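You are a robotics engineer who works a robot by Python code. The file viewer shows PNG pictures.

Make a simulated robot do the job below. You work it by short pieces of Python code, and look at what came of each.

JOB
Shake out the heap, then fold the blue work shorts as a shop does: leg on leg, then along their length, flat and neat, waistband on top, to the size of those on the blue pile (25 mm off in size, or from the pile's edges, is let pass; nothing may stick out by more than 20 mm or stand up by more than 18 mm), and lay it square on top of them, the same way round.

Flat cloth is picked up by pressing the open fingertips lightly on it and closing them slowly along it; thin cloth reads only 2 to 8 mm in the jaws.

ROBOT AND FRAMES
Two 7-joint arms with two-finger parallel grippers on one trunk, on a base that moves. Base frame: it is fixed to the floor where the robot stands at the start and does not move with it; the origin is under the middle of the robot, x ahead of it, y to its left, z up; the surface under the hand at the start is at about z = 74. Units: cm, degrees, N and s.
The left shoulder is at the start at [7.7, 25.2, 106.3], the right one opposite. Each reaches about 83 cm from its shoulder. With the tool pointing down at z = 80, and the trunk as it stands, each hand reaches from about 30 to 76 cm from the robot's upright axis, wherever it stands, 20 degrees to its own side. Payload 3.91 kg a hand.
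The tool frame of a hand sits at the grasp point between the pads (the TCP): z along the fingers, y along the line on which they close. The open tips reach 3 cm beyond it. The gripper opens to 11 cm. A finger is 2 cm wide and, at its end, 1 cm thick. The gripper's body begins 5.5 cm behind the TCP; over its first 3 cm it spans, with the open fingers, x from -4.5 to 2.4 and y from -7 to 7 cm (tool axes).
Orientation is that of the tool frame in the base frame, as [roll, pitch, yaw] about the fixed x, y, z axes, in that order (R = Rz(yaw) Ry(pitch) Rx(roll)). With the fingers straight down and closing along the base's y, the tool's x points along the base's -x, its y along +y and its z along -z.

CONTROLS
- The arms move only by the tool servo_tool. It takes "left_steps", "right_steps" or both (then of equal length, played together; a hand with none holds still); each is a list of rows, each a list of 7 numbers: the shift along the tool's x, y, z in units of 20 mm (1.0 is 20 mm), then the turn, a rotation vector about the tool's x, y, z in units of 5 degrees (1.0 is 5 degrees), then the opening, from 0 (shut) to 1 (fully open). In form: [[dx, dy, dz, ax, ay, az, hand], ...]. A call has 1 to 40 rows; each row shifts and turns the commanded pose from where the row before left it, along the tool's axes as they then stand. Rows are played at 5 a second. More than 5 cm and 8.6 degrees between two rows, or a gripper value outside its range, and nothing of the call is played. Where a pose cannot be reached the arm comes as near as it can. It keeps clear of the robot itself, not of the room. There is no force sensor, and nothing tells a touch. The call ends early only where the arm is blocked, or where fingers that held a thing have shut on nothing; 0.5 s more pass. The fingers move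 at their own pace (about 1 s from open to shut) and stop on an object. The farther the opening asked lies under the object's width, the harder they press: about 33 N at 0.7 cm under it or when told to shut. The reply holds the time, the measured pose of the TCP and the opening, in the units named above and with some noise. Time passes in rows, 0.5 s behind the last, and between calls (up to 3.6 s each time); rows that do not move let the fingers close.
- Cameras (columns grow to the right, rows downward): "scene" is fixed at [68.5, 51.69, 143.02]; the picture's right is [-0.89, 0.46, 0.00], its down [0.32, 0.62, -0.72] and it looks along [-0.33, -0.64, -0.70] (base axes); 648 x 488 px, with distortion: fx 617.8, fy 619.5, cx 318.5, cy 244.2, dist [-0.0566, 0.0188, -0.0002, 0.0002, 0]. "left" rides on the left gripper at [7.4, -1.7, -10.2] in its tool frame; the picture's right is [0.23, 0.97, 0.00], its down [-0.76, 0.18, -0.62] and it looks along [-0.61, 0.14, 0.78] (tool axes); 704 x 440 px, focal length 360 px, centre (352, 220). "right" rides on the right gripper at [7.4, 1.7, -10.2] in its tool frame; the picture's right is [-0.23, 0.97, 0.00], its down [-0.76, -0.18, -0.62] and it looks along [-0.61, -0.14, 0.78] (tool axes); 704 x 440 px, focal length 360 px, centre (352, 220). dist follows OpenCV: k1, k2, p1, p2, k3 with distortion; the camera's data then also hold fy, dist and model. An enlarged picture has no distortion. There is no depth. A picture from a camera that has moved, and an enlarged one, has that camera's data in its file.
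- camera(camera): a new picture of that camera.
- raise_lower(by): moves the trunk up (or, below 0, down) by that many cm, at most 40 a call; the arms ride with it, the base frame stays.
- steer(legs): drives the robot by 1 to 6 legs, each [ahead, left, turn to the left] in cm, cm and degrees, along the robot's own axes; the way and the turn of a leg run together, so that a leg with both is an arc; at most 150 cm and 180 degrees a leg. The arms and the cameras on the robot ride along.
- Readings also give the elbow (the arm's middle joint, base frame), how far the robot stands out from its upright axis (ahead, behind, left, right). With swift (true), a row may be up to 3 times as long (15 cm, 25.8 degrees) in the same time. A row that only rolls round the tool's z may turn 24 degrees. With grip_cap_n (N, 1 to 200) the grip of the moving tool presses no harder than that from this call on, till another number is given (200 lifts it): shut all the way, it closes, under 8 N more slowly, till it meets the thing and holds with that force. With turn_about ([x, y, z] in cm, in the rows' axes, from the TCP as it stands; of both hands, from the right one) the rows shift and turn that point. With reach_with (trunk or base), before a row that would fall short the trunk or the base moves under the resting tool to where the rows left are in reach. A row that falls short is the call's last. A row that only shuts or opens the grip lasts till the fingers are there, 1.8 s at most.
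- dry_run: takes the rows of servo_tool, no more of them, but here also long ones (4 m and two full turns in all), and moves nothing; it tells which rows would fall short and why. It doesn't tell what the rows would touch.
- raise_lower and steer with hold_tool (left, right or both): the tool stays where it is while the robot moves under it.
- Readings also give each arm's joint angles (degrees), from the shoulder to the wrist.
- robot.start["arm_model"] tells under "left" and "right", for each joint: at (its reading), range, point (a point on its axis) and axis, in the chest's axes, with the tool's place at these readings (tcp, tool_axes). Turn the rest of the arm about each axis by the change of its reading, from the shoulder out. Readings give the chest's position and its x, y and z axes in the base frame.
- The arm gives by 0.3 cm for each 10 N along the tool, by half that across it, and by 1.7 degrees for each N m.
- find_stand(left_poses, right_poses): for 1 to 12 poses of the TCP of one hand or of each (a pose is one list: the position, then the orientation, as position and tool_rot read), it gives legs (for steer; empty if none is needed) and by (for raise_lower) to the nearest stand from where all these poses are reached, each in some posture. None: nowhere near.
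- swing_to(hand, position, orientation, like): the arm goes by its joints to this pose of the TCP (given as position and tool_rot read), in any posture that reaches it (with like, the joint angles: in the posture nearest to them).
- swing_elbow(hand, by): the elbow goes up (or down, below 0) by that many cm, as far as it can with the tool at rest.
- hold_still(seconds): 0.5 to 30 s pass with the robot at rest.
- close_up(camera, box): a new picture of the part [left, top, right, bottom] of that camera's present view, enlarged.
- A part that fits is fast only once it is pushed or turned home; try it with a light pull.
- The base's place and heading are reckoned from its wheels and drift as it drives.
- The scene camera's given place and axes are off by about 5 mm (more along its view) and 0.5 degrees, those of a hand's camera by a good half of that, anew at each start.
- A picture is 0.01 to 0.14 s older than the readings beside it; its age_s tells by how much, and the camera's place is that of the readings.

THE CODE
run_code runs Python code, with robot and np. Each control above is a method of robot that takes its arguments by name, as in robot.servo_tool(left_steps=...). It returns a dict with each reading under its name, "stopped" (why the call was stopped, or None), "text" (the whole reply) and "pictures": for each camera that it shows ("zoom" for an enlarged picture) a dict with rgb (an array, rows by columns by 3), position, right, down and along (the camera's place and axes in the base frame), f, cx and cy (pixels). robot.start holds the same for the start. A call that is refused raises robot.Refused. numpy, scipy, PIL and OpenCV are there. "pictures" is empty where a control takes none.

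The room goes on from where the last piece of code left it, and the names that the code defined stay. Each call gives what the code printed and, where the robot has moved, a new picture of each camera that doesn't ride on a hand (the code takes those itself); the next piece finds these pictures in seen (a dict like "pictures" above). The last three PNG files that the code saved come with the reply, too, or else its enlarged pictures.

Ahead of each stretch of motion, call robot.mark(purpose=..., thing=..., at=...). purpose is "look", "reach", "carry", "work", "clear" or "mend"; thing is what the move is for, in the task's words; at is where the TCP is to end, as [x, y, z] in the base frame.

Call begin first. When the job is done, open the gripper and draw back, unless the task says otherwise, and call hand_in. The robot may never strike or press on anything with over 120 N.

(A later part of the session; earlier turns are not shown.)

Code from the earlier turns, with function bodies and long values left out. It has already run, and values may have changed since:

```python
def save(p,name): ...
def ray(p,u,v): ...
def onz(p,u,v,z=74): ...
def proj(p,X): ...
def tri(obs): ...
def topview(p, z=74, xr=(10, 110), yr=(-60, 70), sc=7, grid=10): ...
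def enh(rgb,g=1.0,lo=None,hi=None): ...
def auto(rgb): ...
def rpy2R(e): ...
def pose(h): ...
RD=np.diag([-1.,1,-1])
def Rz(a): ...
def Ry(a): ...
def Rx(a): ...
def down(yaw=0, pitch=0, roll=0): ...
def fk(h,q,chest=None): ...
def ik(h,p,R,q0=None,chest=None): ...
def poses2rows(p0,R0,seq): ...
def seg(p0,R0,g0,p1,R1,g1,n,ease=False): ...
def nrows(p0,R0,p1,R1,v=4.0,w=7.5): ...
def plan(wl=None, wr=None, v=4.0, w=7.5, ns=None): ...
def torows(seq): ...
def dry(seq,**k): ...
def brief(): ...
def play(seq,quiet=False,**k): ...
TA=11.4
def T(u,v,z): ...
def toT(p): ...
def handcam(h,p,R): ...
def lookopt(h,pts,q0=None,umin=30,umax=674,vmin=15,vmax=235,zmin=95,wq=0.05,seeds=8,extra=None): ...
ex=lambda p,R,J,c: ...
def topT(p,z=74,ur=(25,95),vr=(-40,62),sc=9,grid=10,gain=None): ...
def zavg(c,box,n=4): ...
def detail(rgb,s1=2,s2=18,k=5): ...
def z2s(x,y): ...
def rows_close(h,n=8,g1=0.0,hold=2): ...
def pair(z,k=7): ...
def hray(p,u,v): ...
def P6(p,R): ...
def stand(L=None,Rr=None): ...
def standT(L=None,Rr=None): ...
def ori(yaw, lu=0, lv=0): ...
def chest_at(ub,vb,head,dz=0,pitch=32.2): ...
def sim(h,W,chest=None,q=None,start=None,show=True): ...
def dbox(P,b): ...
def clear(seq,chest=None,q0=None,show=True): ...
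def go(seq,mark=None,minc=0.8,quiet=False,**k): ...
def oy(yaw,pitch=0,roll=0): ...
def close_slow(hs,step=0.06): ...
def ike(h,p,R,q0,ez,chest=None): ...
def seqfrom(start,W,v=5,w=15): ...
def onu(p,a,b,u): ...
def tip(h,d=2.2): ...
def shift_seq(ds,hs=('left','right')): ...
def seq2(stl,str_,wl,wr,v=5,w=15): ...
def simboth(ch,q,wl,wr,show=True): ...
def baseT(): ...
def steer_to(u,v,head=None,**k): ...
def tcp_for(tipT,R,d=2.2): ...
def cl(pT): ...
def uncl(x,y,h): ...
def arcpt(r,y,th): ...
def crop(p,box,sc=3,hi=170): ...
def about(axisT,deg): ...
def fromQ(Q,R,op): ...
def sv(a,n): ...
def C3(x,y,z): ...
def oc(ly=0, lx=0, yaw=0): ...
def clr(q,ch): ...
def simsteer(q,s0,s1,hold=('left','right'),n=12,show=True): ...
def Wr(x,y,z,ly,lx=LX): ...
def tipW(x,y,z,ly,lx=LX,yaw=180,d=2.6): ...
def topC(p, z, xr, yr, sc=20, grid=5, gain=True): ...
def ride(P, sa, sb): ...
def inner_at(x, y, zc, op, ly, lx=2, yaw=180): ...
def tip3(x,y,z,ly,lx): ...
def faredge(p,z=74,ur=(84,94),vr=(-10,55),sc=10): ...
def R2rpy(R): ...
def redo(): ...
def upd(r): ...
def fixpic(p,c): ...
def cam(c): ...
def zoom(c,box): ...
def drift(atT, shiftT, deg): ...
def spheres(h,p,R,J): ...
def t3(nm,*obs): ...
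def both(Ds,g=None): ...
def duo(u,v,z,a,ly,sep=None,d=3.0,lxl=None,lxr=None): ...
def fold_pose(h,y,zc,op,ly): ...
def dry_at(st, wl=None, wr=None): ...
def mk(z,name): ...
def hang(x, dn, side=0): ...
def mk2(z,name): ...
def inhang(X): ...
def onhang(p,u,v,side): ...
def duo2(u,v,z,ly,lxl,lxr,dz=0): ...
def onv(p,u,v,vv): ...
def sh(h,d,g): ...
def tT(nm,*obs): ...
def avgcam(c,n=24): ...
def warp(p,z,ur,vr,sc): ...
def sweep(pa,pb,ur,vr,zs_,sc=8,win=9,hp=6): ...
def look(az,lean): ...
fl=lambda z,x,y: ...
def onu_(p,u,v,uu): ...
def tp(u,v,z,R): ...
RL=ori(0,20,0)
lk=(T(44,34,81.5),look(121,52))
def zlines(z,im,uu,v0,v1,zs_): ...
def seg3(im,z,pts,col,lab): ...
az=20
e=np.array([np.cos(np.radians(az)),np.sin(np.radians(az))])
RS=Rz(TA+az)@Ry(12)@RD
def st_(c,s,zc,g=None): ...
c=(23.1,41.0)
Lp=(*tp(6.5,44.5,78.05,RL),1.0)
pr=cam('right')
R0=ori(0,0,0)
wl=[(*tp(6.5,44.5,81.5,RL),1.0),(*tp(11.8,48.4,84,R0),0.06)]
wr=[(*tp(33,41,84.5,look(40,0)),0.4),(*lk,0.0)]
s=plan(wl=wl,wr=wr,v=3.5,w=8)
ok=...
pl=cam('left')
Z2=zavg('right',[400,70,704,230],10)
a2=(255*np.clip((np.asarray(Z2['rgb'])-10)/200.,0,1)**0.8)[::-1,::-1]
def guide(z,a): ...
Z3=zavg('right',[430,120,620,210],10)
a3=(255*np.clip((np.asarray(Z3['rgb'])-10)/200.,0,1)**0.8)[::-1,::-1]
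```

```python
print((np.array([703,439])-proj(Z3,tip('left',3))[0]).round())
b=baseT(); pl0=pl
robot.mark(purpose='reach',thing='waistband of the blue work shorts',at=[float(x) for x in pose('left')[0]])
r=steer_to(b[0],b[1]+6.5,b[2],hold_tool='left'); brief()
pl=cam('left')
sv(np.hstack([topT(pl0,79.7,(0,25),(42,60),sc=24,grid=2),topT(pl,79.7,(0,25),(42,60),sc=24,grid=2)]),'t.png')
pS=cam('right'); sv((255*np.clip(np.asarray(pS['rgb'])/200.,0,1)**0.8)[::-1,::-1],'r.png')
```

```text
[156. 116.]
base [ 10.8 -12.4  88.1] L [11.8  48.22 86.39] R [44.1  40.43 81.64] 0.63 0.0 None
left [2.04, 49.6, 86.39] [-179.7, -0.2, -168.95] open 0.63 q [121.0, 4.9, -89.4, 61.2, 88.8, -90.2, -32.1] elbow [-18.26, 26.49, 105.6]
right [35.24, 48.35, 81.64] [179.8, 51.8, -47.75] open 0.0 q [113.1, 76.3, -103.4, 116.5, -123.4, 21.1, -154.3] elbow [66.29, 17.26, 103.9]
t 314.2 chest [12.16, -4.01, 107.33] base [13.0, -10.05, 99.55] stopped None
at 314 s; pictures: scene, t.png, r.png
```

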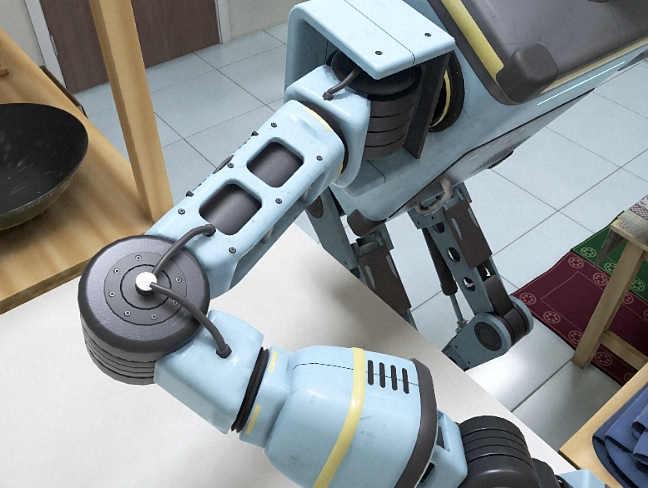

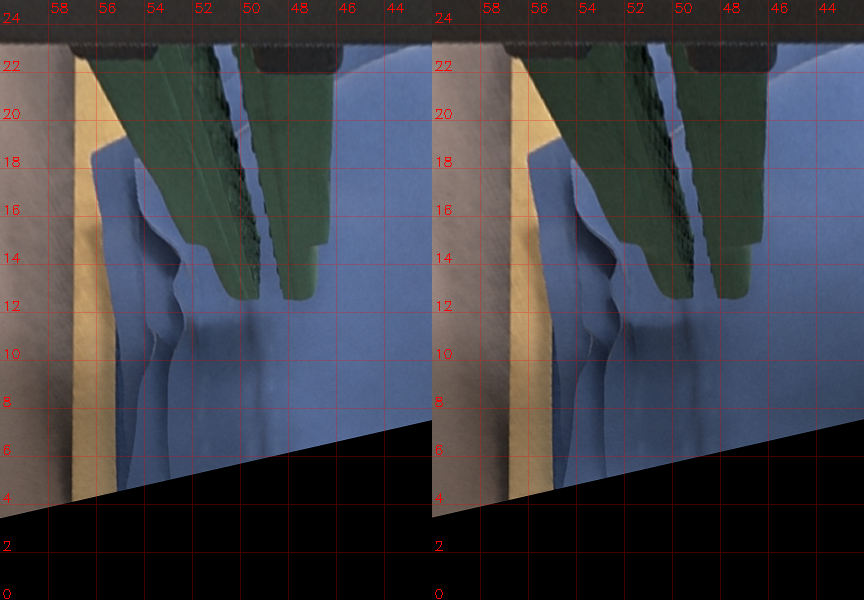

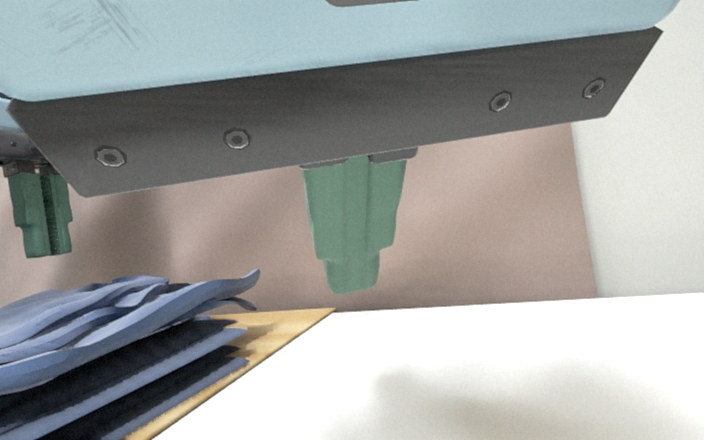

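```python
drift((12,52),(0,-0.25),0)
def spread(u,v,z,op,az=0,ly=0):
    # holder finger's inner face at (u,v); the other finger lies op further along azimuth 90+az
    R=Rz(TA+az)@Rx(ly)@RD; a=Rz(TA+az)@Rx(ly)@np.array([0,1,0])
    return (T(u,v,z)-R[:,2]*3+a*op/2,R,op/11.0)
wl=[spread(12.8,47.8,80,1.3),spread(12.8,47.8,77.95,1.3),spread(12.8,47.8,77.92,4.0,0,-1),spread(12.8,47.8,77.92,6.2,0,-2.5)]
s=plan(wl=wl,v=2.5,ns=[0,2,5,5]); print(wl[-1][0][2])
ok=go(s,('work','waistband of the blue work shorts',wl[-1][0]),minc=1.0)
pl=cam('left'); sv(255*np.clip(np.asarray(pl['rgb'])/200.,0,1)**0.8,'l.png')
Z3=zavg('right',[440,90,704,255],8); a3=(255*np.clip((np.asarray(Z3['rgb'])-10)/200.,0,1)**0.8)[::-1,::-1]; sv(a3,'r.png')
```

```text
80.78192456391304
rows 14 {'l:lwall': (1.7, 13)} {'l': [116.0, -3.0, -91.0, 42.0, 88.0, -87.0, -42.0]}
left [2.49, 52.46, 81.01] [-177.5, 0.0, -168.55] open 6.14 q [115.6, -3.3, -89.4, 42.5, 86.7, -87.5, -42.1] elbow [-13.56, 26.98, 102.5]
right [35.21, 48.55, 81.68] [179.8, 51.9, -47.75] open 0.0 q [113.1, 76.3, -103.4, 116.5, -123.4, 21.1, -154.3] elbow [66.24, 17.5, 103.9]
t 317.3 chest [12.11, -3.85, 107.32] base [12.95, -9.79, 99.55] stopped None
at 317 s; pictures: scene, l.png, r.png
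```

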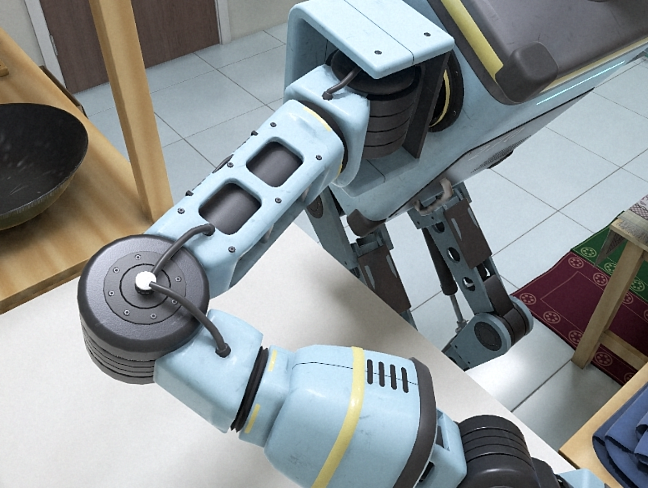

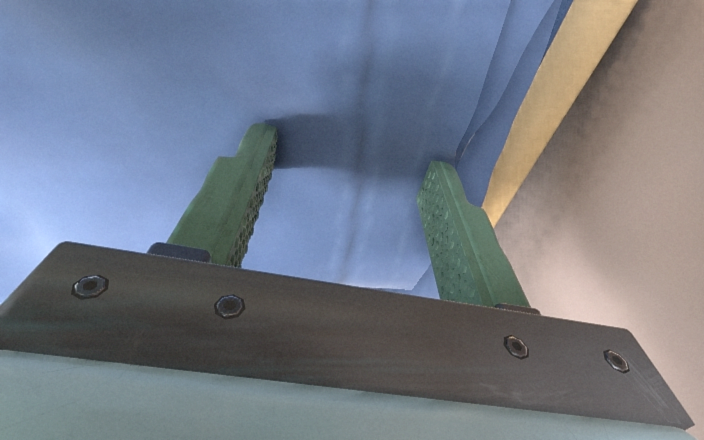

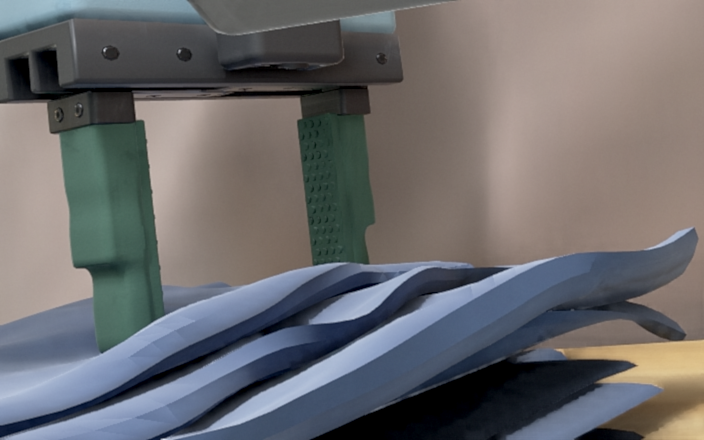

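```python
wl=[spread(12.8,47.8,81,6.2,0,-1),spread(3.2,42.5,83.5,1.3)]
s=plan(wl=wl,v=3.0)
ok=go(s,('work','centre edge of the blue work shorts',wl[-1][0]),minc=1.0)
pl=cam('left'); sv(topT(pl,79.0,(-3,25),(28,60),sc=22,grid=2),'t.png')
Z3=zavg('right',[440,90,704,255],8); a3=(255*np.clip((np.asarray(Z3['rgb'])-10)/200.,0,1)**0.8)[::-1,::-1]; sv(guide(Z3,a3),'r.png')
```

```text
rows 6 {'l:lwall': (2.1, 0)} {'l': [120.0, 24.0, -88.0, 89.0, 88.0, -91.0, -23.0]}
left [-5.48, 43.05, 86.24] [-180.0, -0.1, -168.55] open 1.32 q [120.3, 24.4, -89.2, 89.0, 88.2, -90.1, -23.2] elbow [-29.02, 23.14, 105.28]
right [35.21, 48.6, 81.61] [179.8, 51.8, -47.75] open 0.0 q [112.9, 76.2, -103.5, 116.4, -123.6, 20.9, -154.1] elbow [66.24, 17.5, 103.9]
t 319.0 chest [12.11, -3.79, 107.42] base [12.95, -9.79, 99.55] stopped None
at 319 s; pictures: scene, t.png, r.png
```

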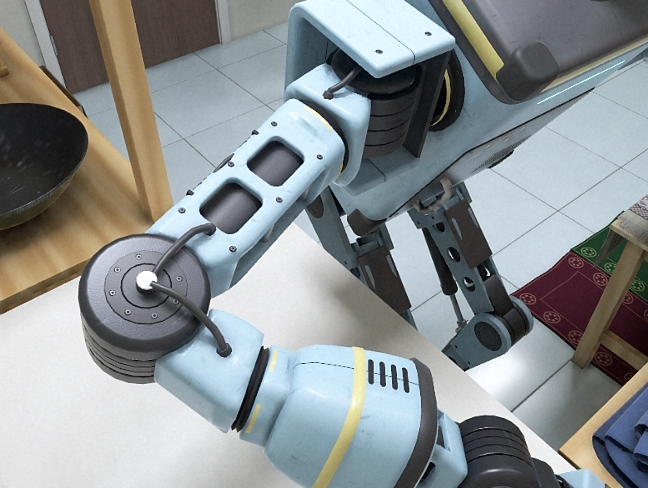

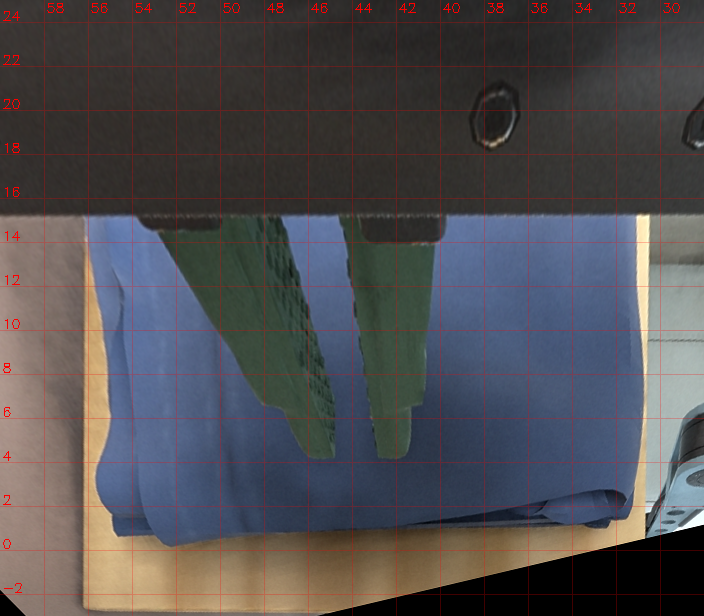

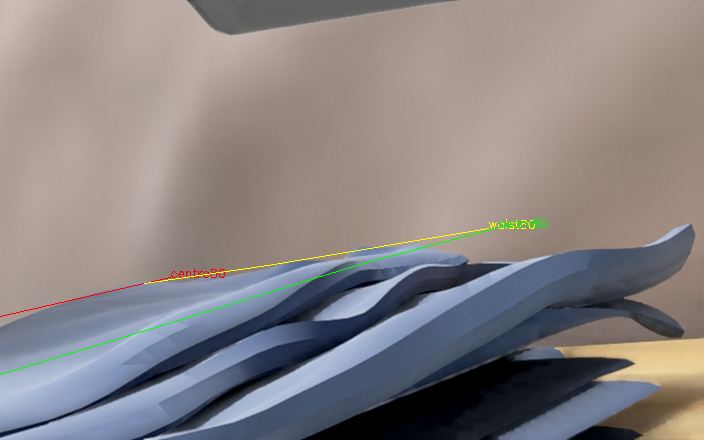

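```python
wl=[spread(15.8,46.4,82,5.0,0,0),spread(16.3,46.4,78.0,5.0,0,0),spread(17.9,46.7,78.0,5.0,0,0),spread(17.9,46.7,82.5,5.0,0,0)]
s=plan(wl=wl,v=3.0,ns=[0,3,4,3])
ok=go(s,('work','waistband of the blue work shorts',wl[-2][0]),minc=1.0)
pl=cam('left'); sv(topT(pl,79.0,(5,33),(36,60),sc=22,grid=2),'t.png')
Z3=zavg('right',[440,90,704,255],8); a3=(255*np.clip((np.asarray(Z3['rgb'])-10)/200.,0,1)**0.8)[::-1,::-1]; sv(guide(Z3,a3),'r.png')
```

```text
rows 15 {'l:lwall': (4.0, 11)} {'l': [120.0, -8.0, -89.0, 44.0, 88.0, -89.0, -36.0]}
left [7.91, 51.66, 85.63] [-180.0, 0.0, -168.55] open 5.02 q [119.5, -8.0, -87.7, 44.3, 86.2, -89.9, -35.7] elbow [-10.87, 27.07, 104.91]
right [35.2, 48.6, 81.65] [179.8, 51.8, -47.75] open 0.0 q [113.1, 76.3, -103.4, 116.5, -123.4, 21.0, -154.2] elbow [66.24, 17.5, 103.9]
t 322.3 chest [12.1, -3.77, 107.34] base [12.95, -9.79, 99.55] stopped None
at 322 s; pictures: scene, t.png, r.png
```

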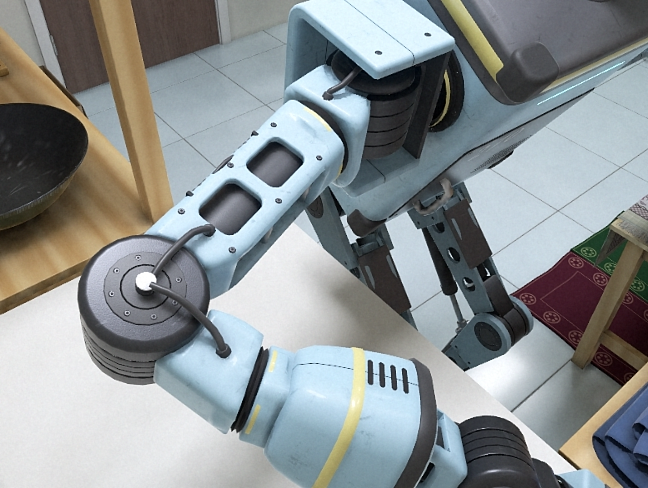

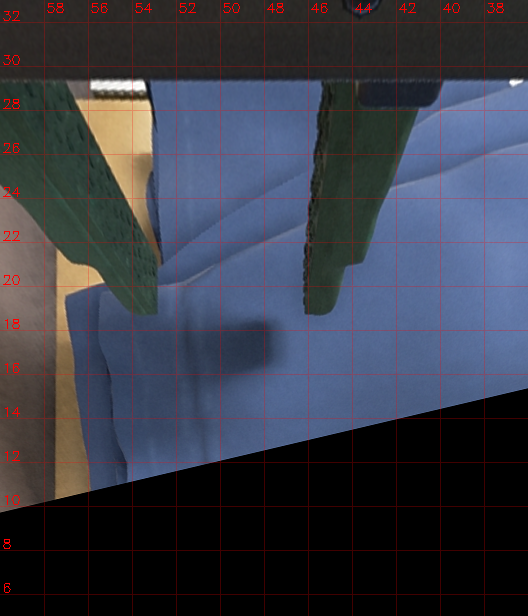

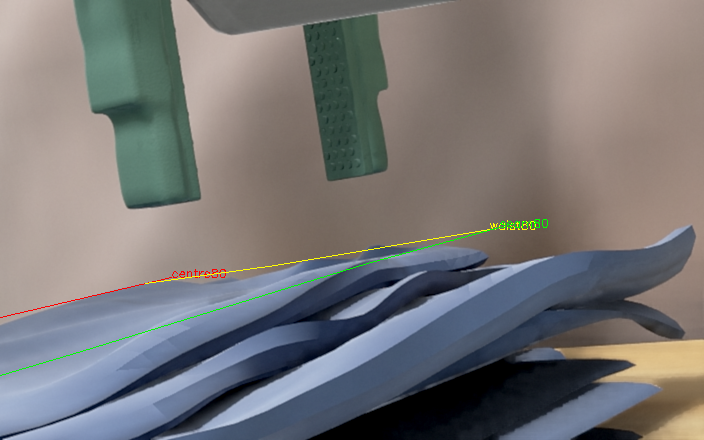

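```python
wl=[spread(23.5,43.8,81.5,1.3,24),spread(23.5,43.8,77.75,1.3,24),spread(23.5,43.8,77.75,5.5,24),spread(23.5,43.8,77.8,10.3,24,0.5)]
s=plan(wl=wl,v=3.0,ns=[0,3,5,6]); print(wl[-1][0][2]); sim('left',wl)
ok=go(s,('work','side seam of the blue work shorts',wl[-1][0]),minc=1.0)
pl=cam('left'); sv(255*np.clip(np.asarray(pl['rgb'])/200.,0,1)**0.8,'l.png')
Z3=zavg('right',[440,90,704,255],8); a3=(255*np.clip((np.asarray(Z3['rgb'])-10)/200.,0,1)**0.8)[::-1,::-1]; sv(guide(Z3,a3),'r.png')
```

```text
80.84482742700914
l [23. 44. 84.] q [118. -12. -88.  49.  85. -89.  -3.] err 0.0 elb [ -3.  28. 104.] wr [ 23.  44. 104.]
l [23. 44. 81.] q [115. -13. -90.  47.  83. -86.  -4.] err 0.0 elb [ -3.  28. 102.] wr [ 23.  44. 100.]
l [22. 46. 81.] q [115. -14. -90.  41.  84. -86.  -8.] err 0.0 elb [ -2.  27. 102.] wr [ 22.  46. 100.]
l [21. 48. 81.] q [115. -17. -90.  32.  84. -85. -15.] err 0.0 elb [ -0.  27. 102.] wr [ 21.  48. 100.]
rows 18 {'l:lwall': (3.9, 17)} {'l': [115.0, -17.0, -90.0, 32.0, 84.0, -85.0, -15.0]}
NOT RUN [] left hand would fall short: row 18 (row 18: the arm would meet the robot's body; short by 0.3 cm and 0.0 degrees; the last pose is in reach with the trunk moved by -5.0 cm; with reach_with the robot looks for a place from which the rows are in reach)
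at 322 s; pictures: scene, l.png, r.png
```

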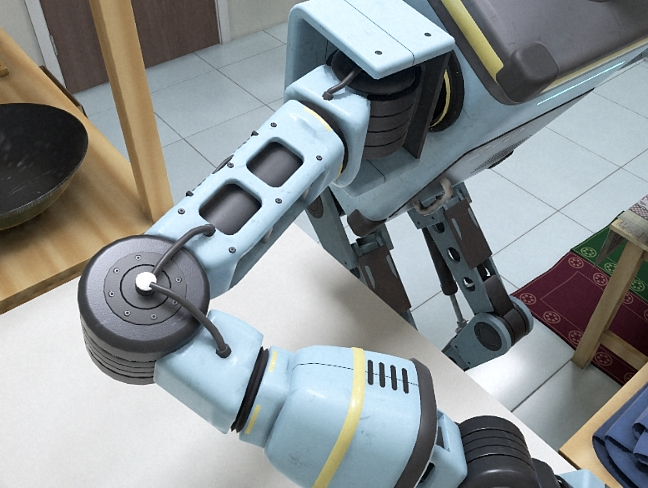

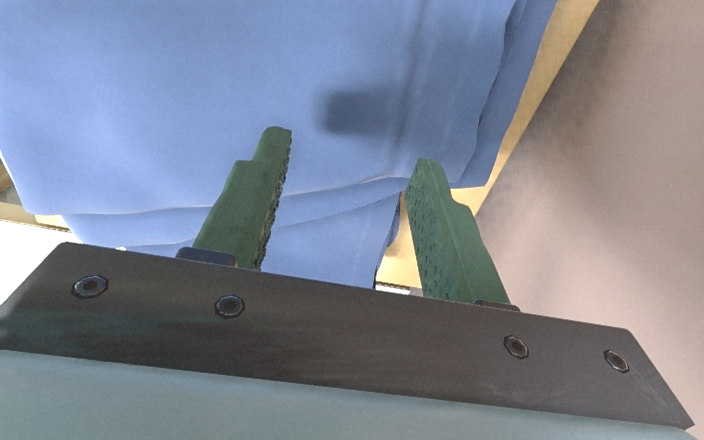

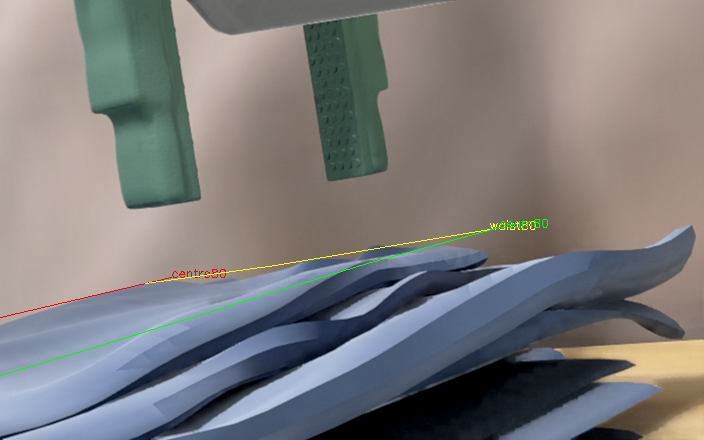

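```python
def spread(u,v,z,op,az=0,ly=0,lx=0):
    R=Rz(TA+az)@Rx(ly)@Ry(-lx)@RD; a=Rz(TA+az)@Rx(ly)@np.array([0,1,0])
    return (T(u,v,z)-R[:,2]*3+a*op/2,R,op/11.0)
wl=[spread(23.3,43.8,81.5,1.3,23,0,4),spread(23.3,43.8,77.8,1.3,23,0,4),spread(23.3,43.8,77.8,5.5,23,0,4),spread(23.3,43.8,77.85,10.0,23,0.5,4)]
s=plan(wl=wl,v=3.0,ns=[0,3,5,6]); print(wl[-1][0][2])
ok=go(s,('work','side seam of the blue work shorts',wl[-1][0]),minc=1.0)
pl=cam('left'); sv(255*np.clip(np.asarray(pl['rgb'])/200.,0,1)**0.8,'l.png')
Z3=zavg('right',[440,90,704,255],8); a3=(255*np.clip((np.asarray(Z3['rgb'])-10)/200.,0,1)**0.8)[::-1,::-1]; sv(guide(Z3,a3),'r.png')
```

```text
80.88621087572436
rows 18 {'l:lwall': (4.3, 17)} {'l': [115.0, -11.0, -89.0, 43.0, 83.0, -82.0, -11.0]}
left [11.27, 51.46, 81.09] [179.8, 4.1, -145.85] open 10.0 q [114.7, -10.9, -88.4, 42.8, 83.4, -82.6, -11.5] elbow [-9.16, 26.74, 102.2]
right [35.21, 48.55, 81.68] [179.8, 51.9, -47.75] open 0.0 q [113.1, 76.3, -103.4, 116.5, -123.4, 21.0, -154.2] elbow [66.24, 17.5, 103.9]
t 326.5 chest [12.12, -3.86, 107.34] base [12.95, -9.79, 99.55] stopped None
at 326 s; pictures: scene, l.png, r.png
```

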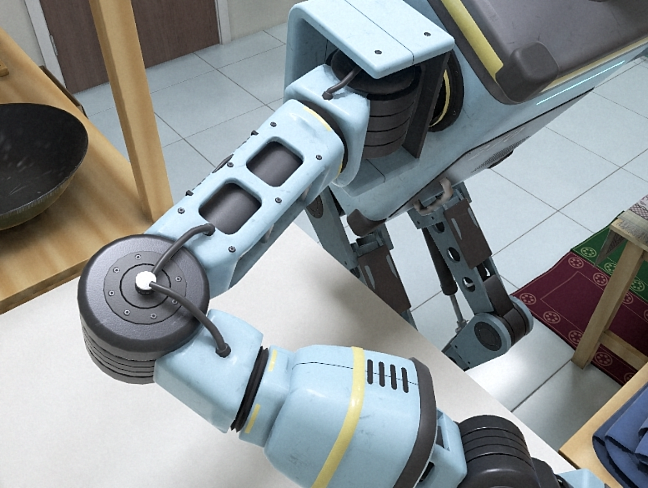

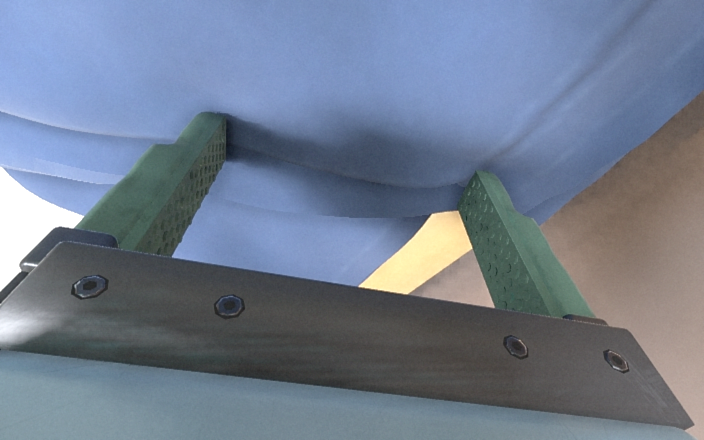

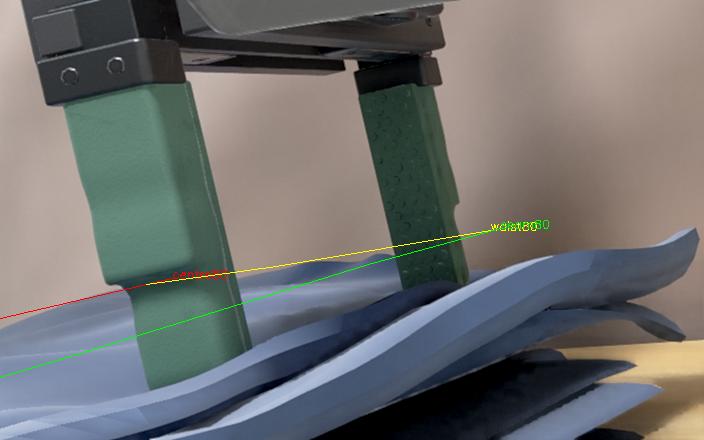

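```python
wl=[spread(23.3,43.8,82,10.0,23,0.5,4),spread(3.4,42.5,83.5,1.3)]
s=plan(wl=wl,v=3.5)
ok=go(s,('work','centre edge of the blue work shorts',wl[-1][0]),minc=1.0)
pl=cam('left'); sv(topT(pl,79.0,(-3,17),(28,60),sc=22,grid=2),'t.png')
Z3=zavg('right',[440,90,704,255],8); a3=(255*np.clip((np.asarray(Z3['rgb'])-10)/200.,0,1)**0.8)[::-1,::-1]; sv(guide(Z3,a3),'r.png')
```

```text
rows 8 {'l:lwall': (4.3, 0)} {'l': [119.0, 24.0, -87.0, 89.0, 87.0, -92.0, -23.0]}
left [-5.25, 42.99, 86.33] [179.5, -0.2, -168.55] open 1.35 q [121.0, 24.2, -89.8, 89.6, 88.3, -89.7, -22.6] elbow [-28.9, 23.15, 105.6]
right [35.21, 48.62, 81.64] [179.8, 51.8, -47.75] open 0.0 q [113.1, 76.3, -103.4, 116.6, -123.4, 21.0, -154.3] elbow [66.24, 17.5, 103.9]
t 328.7 chest [12.12, -3.76, 107.31] base [12.96, -9.79, 99.55] stopped None
at 329 s; pictures: scene, t.png, r.png
```

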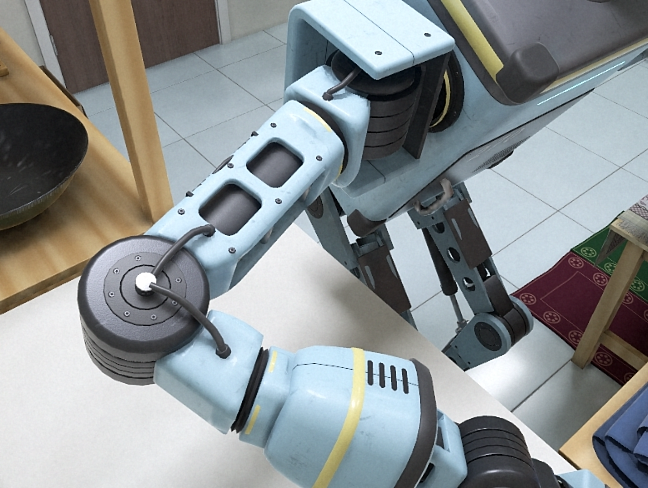

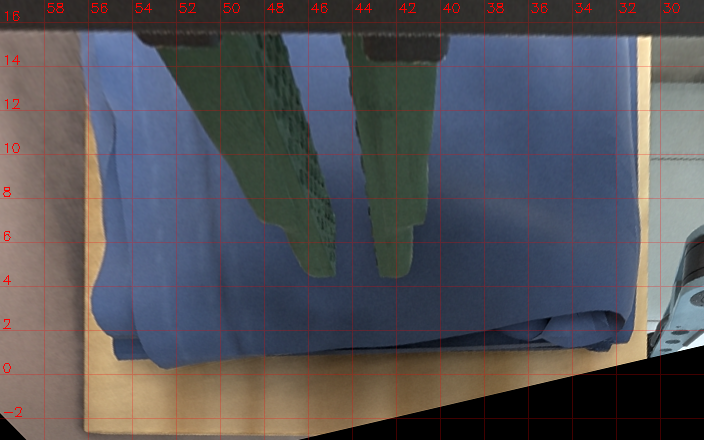

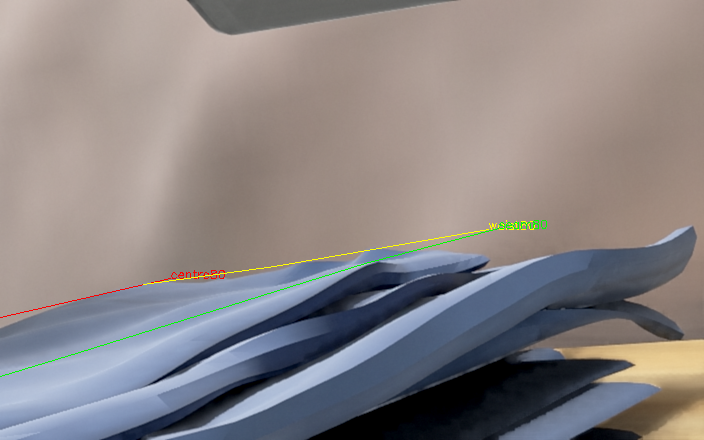

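```python
wl=[spread(2.7,42.8,80.5,1.3,3),spread(2.7,42.8,77.85,1.3,3),spread(2.7,42.8,77.85,5.5,3),spread(2.7,42.8,77.85,9.6,3)]
s=plan(wl=wl,v=3.0,ns=[0,3,5,6]); print(wl[-1][0][2])
ok=go(s,('work','centre edge of the blue work shorts',wl[-1][0]),minc=1.0)
pl=cam('left'); sv(255*np.clip(np.asarray(pl['rgb'])/200.,0,1)**0.8,'l.png')
if ok:
    wl=[spread(2.7,42.8,83,9.6,3)]
    ok=go(plan(wl=wl,v=2.5),('clear','blue work shorts',wl[-1][0]),minc=1.0,quiet=True)
pl=cam('left'); sv(topT(pl,79.0,(-3,17),(28,60),sc=22,grid=2),'t.png')
Z3=zavg('right',[440,90,704,255],8); a3=(255*np.clip((np.asarray(Z3['rgb'])-10)/200.,0,1)**0.8)[::-1,::-1]; sv(guide(Z3,a3),'r.png')
```

```text
80.85
rows 15 {'l:lwall': (5.4, 14)} {'l': [116.0, 21.0, -92.0, 76.0, 86.0, -85.0, -29.0]}
left [-6.98, 47.09, 80.86] [-179.9, 0.1, -165.65] open 9.57 q [116.3, 20.7, -91.9, 76.1, 85.7, -84.8, -29.3] elbow [-27.05, 23.89, 102.91]
right [35.22, 48.59, 81.68] [179.8, 51.9, -47.75] open 0.0 q [113.1, 76.3, -103.4, 116.5, -123.5, 21.0, -154.2] elbow [66.24, 17.5, 103.9]
t 332.1 chest [12.12, -3.8, 107.38] base [12.95, -9.79, 99.55] stopped None
rows 3 {'l:lwall': (5.4, 2)} {'l': [121.0, 21.0, -90.0, 77.0, 89.0, -89.0, -29.0]}
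at 333 s; pictures: scene, l.png, t.png, r.png
```

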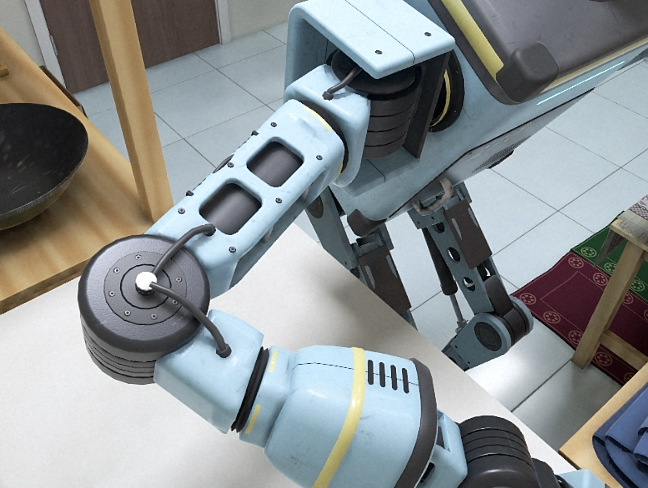

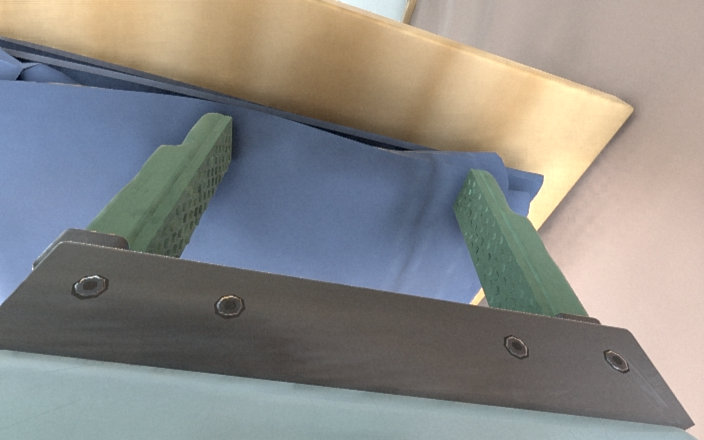

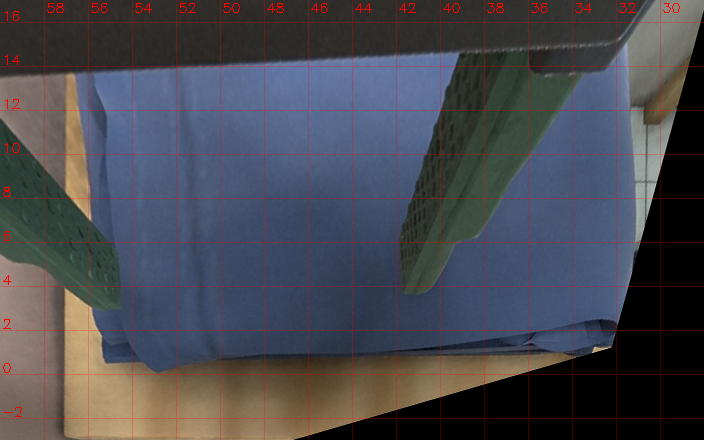

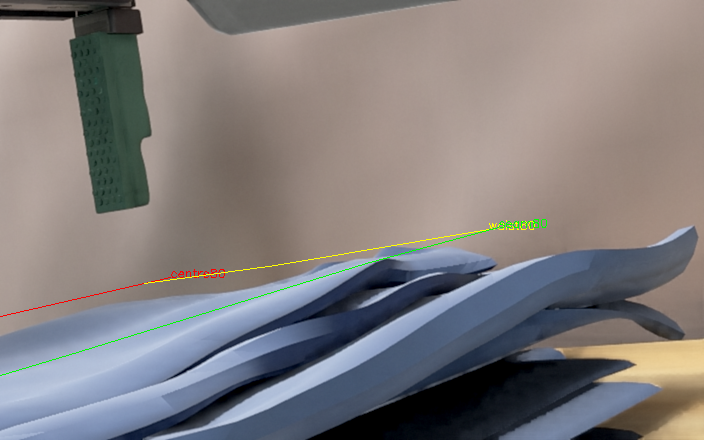

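```python
FING=True
vl=(T(10,43,106),ori(0,-6,10)); lk2=(T(44,27,81.5),look(124,52))
s=plan(wl=[(*vl,1.0)],wr=[(*lk2,0.0)],v=3.5,w=8)
ok=go(s,('clear','blue work shorts',vl[0]),minc=1.0)
ZL=zavg('left',[130,0,500,290],8); sv(255*np.clip((np.asarray(ZL['rgb'])-10)/200.,0,1),'l.png')
sv(topT(ZL,78.3,(-3,36),(25,61),sc=18,grid=2),'t.png')
Z3=zavg('right',[380,70,704,250],8); a3=(255*np.clip((np.asarray(Z3['rgb'])-10)/200.,0,1)**0.8)[::-1,::-1]; sv(guide(Z3,a3),'r.png'); print(toT(ZL['position']),toT(Z3['position']))
```

```text
rows 7 {'r:table': (5.2, 3)} {'l': [140.0, 10.0, -83.0, 78.0, 94.0, -106.0, -21.0], 'r': [108.0, 97.0, -107.0, 138.0, -138.0, 18.0, -151.0]}
left [1.33, 44.18, 105.99] [170.2, -6.1, -168.75] open 10.79 q [144.1, 9.9, -89.0, 77.2, 98.7, -101.5, -21.5] elbow [-20.72, 23.83, 118.7]
right [37.83, 35.17, 81.47] [-179.8, 52.2, -44.65] open 0.0 q [105.4, 96.7, -104.9, 138.0, -139.5, 17.9, -149.0] elbow [69.81, 6.32, 105.79]
t 335.0 chest [12.12, -3.78, 107.3] base [12.96, -9.79, 99.55] stopped None
[  3.73  39.62 116.51] [49.7  15.55 81.98]
at 335 s; pictures: scene, l.png, t.png, r.png
```

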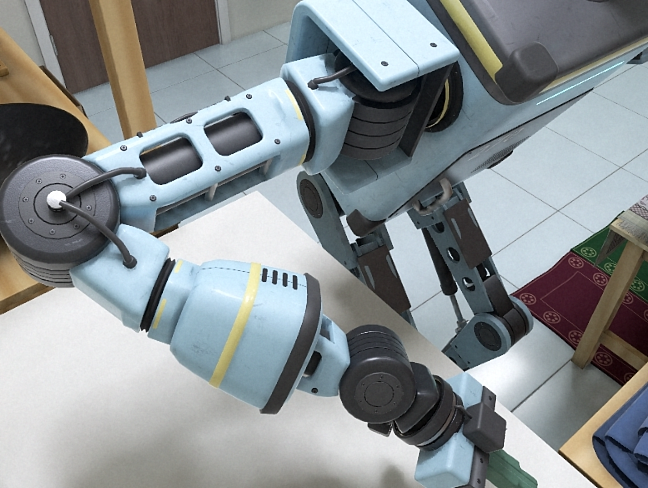

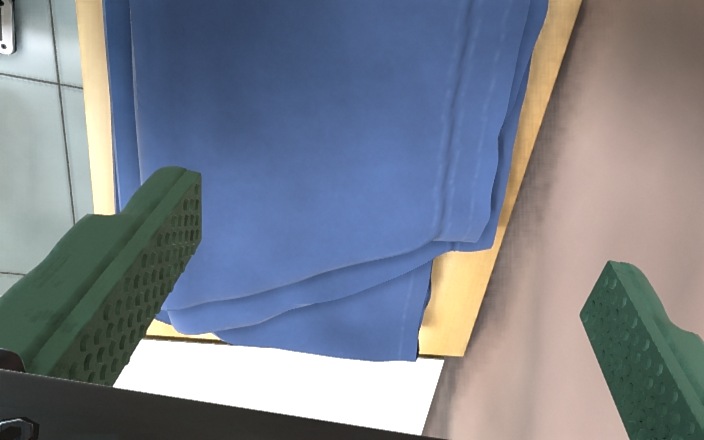

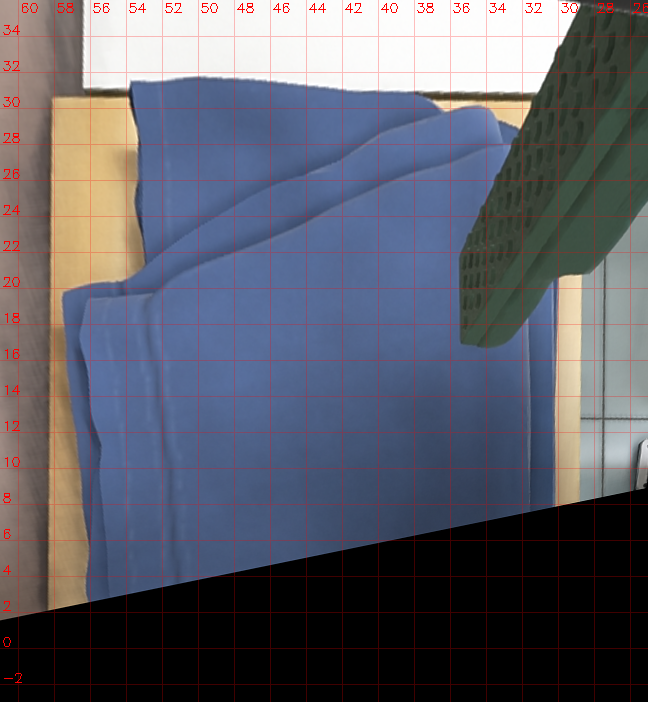

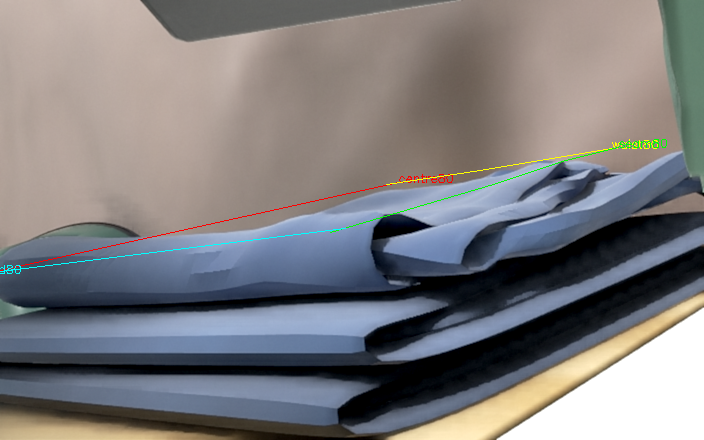

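```python
for nm,px,uus in [('left end',(60,232),(3,5)),('mid',(200,232),(12,15)),('r',(340,212),(22,25)),('r end top',(400,212),(27,28)),('inner loop',(480,218),(29,30))]:
    print(nm,[onu_(*fl(Z3,*px),uu).round(1).tolist() for uu in uus])
def spread(u,v,z,op,az=0,ly=0,lx=0,sg=1):
    R=Rz(TA+az)@Rx(ly)@Ry(-lx)@RD; a=Rz(TA+az)@Rx(ly)@np.array([0,1,0])
    return (T(u,v,z)-R[:,2]*3+sg*a*op/2,R,op/11.0)
FING=False
wl=[spread(14.5,32.6,84,1.3,90)]
s=plan(wl=wl,v=3.5,w=8)
ok=go(s,('work','fold edge of the blue work shorts',wl[-1][0]),minc=1.0)
pl=cam('left'); sv(255*np.clip(np.asarray(pl['rgb'])/200.,0,1)**0.8,'l.png'); sv(topT(pl,78.7,(-3,33),(24,44),sc=20,grid=2),'t.png'); print(toT(pl['position']))
```

```text
left end [[3.0, 34.1, 81.2], [5.0, 33.3, 81.2]]
mid [[12.0, 35.3, 80.2], [15.0, 33.7, 80.3]]
r [[22.0, 34.9, 80.2], [25.0, 32.8, 80.4]]
r end top [[27.0, 33.5, 80.1], [28.0, 32.7, 80.2]]
inner loop [[29.0, 34.9, 79.4], [30.0, 34.0, 79.5]]
rows 12 {} {'l': [131.0, 11.0, -100.0, 100.0, 97.0, -81.0, 90.0]}
left [7.18, 34.75, 87.01] [-179.9, 0.4, -78.05] open 1.29 q [130.2, 11.4, -99.5, 100.5, 96.0, -80.7, 90.5] elbow [-21.98, 25.73, 110.6]
right [37.78, 35.2, 81.52] [-179.8, 52.1, -44.65] open 0.0 q [105.4, 96.5, -105.2, 137.8, -140.0, 17.9, -148.6] elbow [69.81, 6.41, 105.89]
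t 337.9 chest [12.1, -3.8, 107.45] base [12.95, -9.79, 99.55] stopped None
[15.65 25.25 97.2 ]
at 338 s; pictures: scene, l.png, t.png
```

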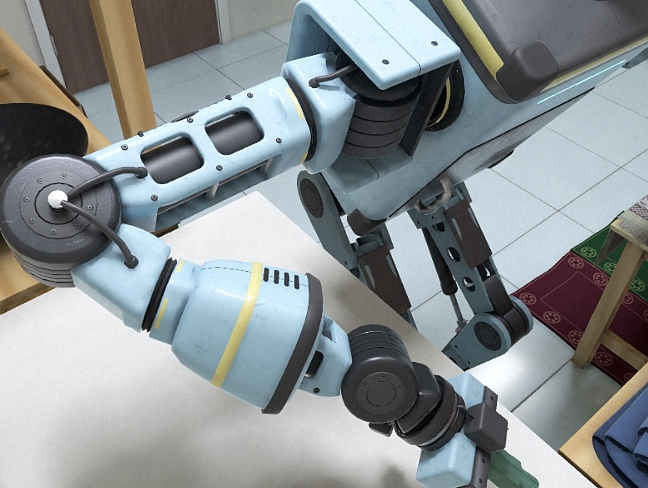

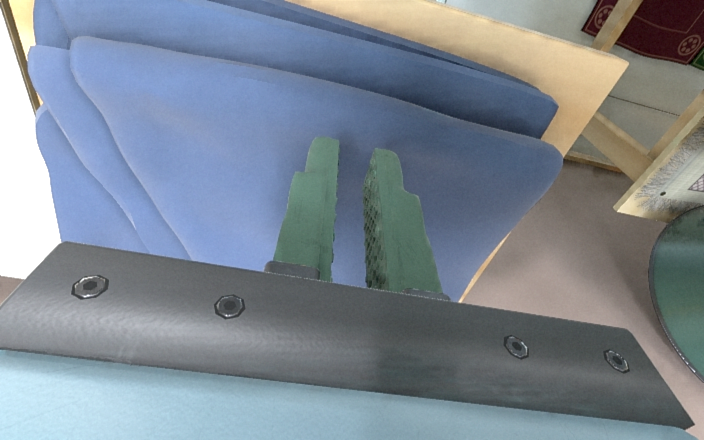

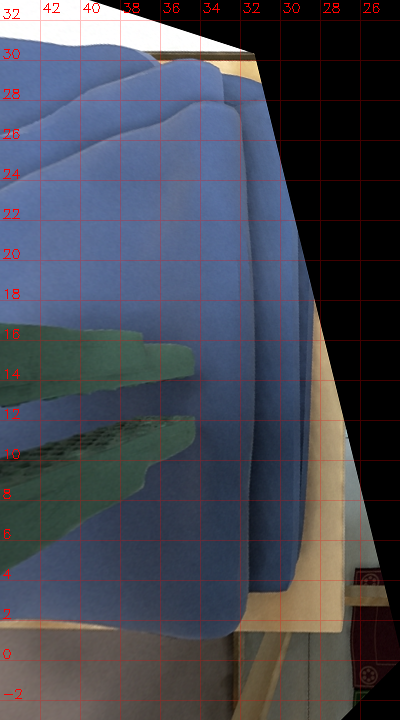

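```python
wl=[spread(13.8,32.7,77.9,1.3,90),spread(13.8,32.7,77.85,6,90),spread(13.8,32.7,77.85,10.8,90)]
s=plan(wl=wl,v=2.0,ns=[0,6,6]); print(wl[-1][0][2])
ok=go(s,('work','fold edge of the blue work shorts',wl[-1][0]),minc=1.0)
pl=cam('left'); sv(255*np.clip(np.asarray(pl['rgb'])/200.,0,1)**0.8,'l.png')
Z3=zavg('right',[380,70,704,250],8); a3=(255*np.clip((np.asarray(Z3['rgb'])-10)/200.,0,1)**0.8)[::-1,::-1]; sv(guide(Z3,a3),'r.png')
```

```text
80.85
rows 16 {} {'l': [126.0, 20.0, -105.0, 107.0, 89.0, -75.0, 89.0]}
left [1.92, 33.77, 81.06] [-179.8, -0.1, -79.05] open 10.76 q [125.4, 19.5, -104.6, 106.4, 89.3, -76.0, 88.2] elbow [-26.6, 24.26, 107.38]
right [37.78, 35.17, 81.52] [-179.8, 52.1, -44.65] open 0.0 q [105.4, 96.6, -105.0, 137.9, -139.6, 17.9, -148.9] elbow [69.81, 6.32, 105.81]
t 341.3 chest [12.13, -3.81, 107.37] base [12.95, -9.79, 99.55] stopped None
at 342 s; pictures: scene, l.png, r.png
```

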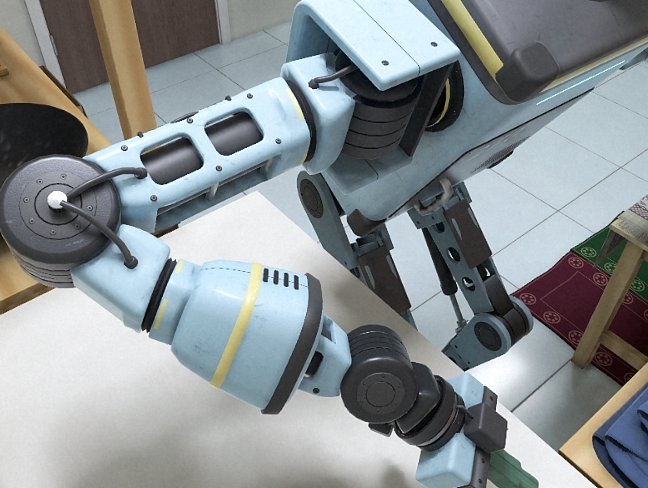

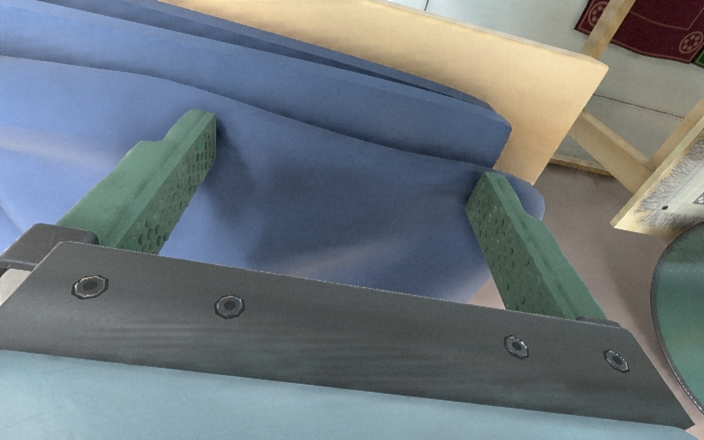

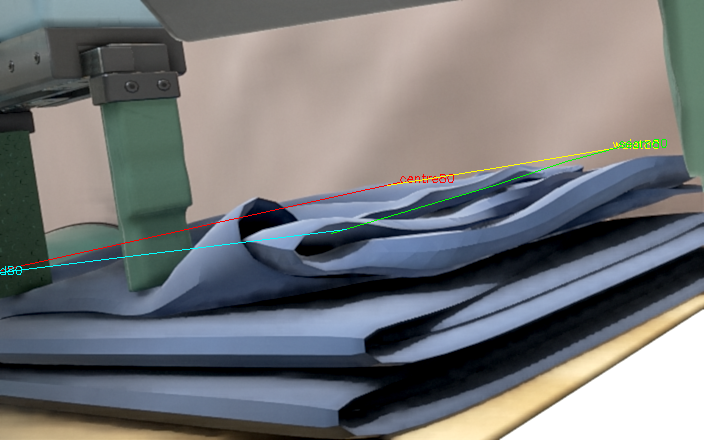

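```python
sv(topT(pl,78.0,(-6,33),(24,50),sc=18,grid=2),'t.png')
zs=zavg('scene',[540,370,648,488]); sv(auto(np.asarray(zs['rgb'])),'zs.png')
sv(a3,'r.png')
print(toT(pl['position']))
```

```text
[10.18 25.38 91.29]
at 346 s; pictures: t.png, zs.png, r.png
```

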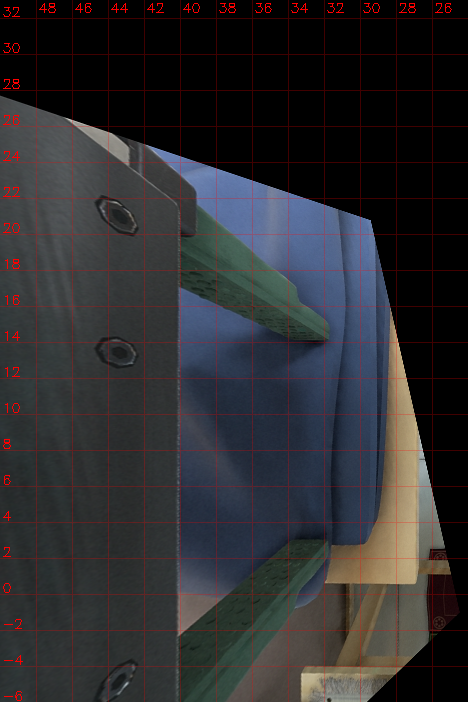

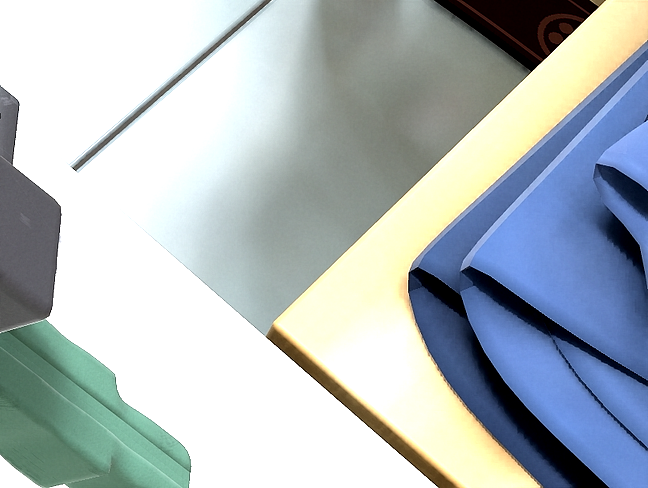

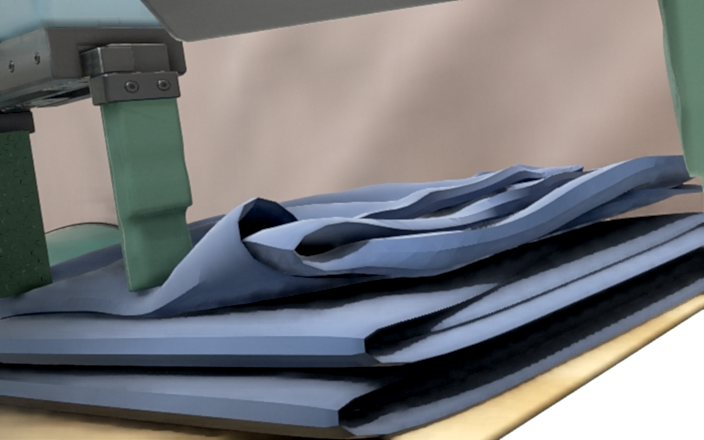

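```python
tT('outer end now',(zs,597,166),fl(Z3,243,207))
print('before',onu_(*fl(Z3,373,228),27.8).round(1),'inner before',onu_(*fl(Z3,465,250),30).round(1))
for vv in (31,31.5,32): print(toT(onv(*fl(Z3,240,218),vv)).round(1),toT(onv(*fl(Z3,297,250),vv+1.7)).round(1))
for z in (77,78,79): print(z,toT(onz(pl,545,205,z)).round(1),toT(onz(pl,470,300,z)).round(1),'pile',toT(onz(pl,511,128,76.3)).round(1))
print('waist corner before',toT(onv(*fl(Z3,607,172),56)).round(1),'now',toT(onv(*fl(Z3,583,168),56)).round(1))
```

```text
outer end now [25.1 30.6 80.9] [0.9 0.9]
before [27.8 31.8 79.9] inner before [30.  33.2 78.7]
[22.6 31.  80.9] [22.5 32.7 79.4]
[21.7 31.5 80.8] [21.7 33.2 79.3]
[20.8 32.  80.8] [20.9 33.7 79.2]
77 [-1.3 33.4 77. ] [-0.7 40.9 77. ] pile [ 1.9 30.3 76.3]
78 [-0.5 32.8 78. ] [ 0.  39.8 78. ] pile [ 1.9 30.3 76.3]
79 [ 0.3 32.3 79. ] [ 0.8 38.7 79. ] pile [ 1.9 30.3 76.3]
waist corner before [18.1 56.  78.5] now [16.3 56.  79. ]
at 346 s; pictures: none, as the robot has not moved
```

```python
wl=[spread(14.2,32.6,77.75,10.8,90.5,0.8),spread(16.7,32.0,77.75,10.8,93.2,0.8)]
s=plan(wl=wl,v=0.6,ns=[2,6]); print(wl[-1][0][2])
ok=go(s,('mend','fold edge of the blue work shorts',wl[-1][0]),minc=1.0)
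pl=cam('left'); sv(topT(pl,78.0,(-6,33),(24,50),sc=18,grid=2),'t.png')
Z3=zavg('right',[380,70,704,250],8); a3=(255*np.clip((np.asarray(Z3['rgb'])-10)/200.,0,1)**0.8)[::-1,::-1]; sv(guide(Z3,a3),'r.png')
zs=zavg('scene',[540,370,648,488]); sv(auto(np.asarray(zs['rgb'])),'zs.png')
```

```text
80.8251033458593
rows 8 {} {'l': [125.0, 14.0, -104.0, 104.0, 89.0, -77.0, 95.0]}
left [4.61, 33.4, 80.92] [179.2, 0.1, -75.25] open 10.69 q [124.8, 14.8, -103.9, 104.3, 89.2, -77.4, 94.7] elbow [-24.02, 25.35, 107.11]
right [37.76, 35.15, 81.55] [-179.8, 52.1, -44.55] open 0.0 q [105.4, 96.5, -105.0, 137.9, -139.6, 18.0, -148.9] elbow [69.82, 6.39, 105.81]
t 351.8 chest [12.1, -3.83, 107.38] base [12.95, -9.79, 99.55] stopped None
at 353 s; pictures: scene, t.png, r.png, zs.png
```

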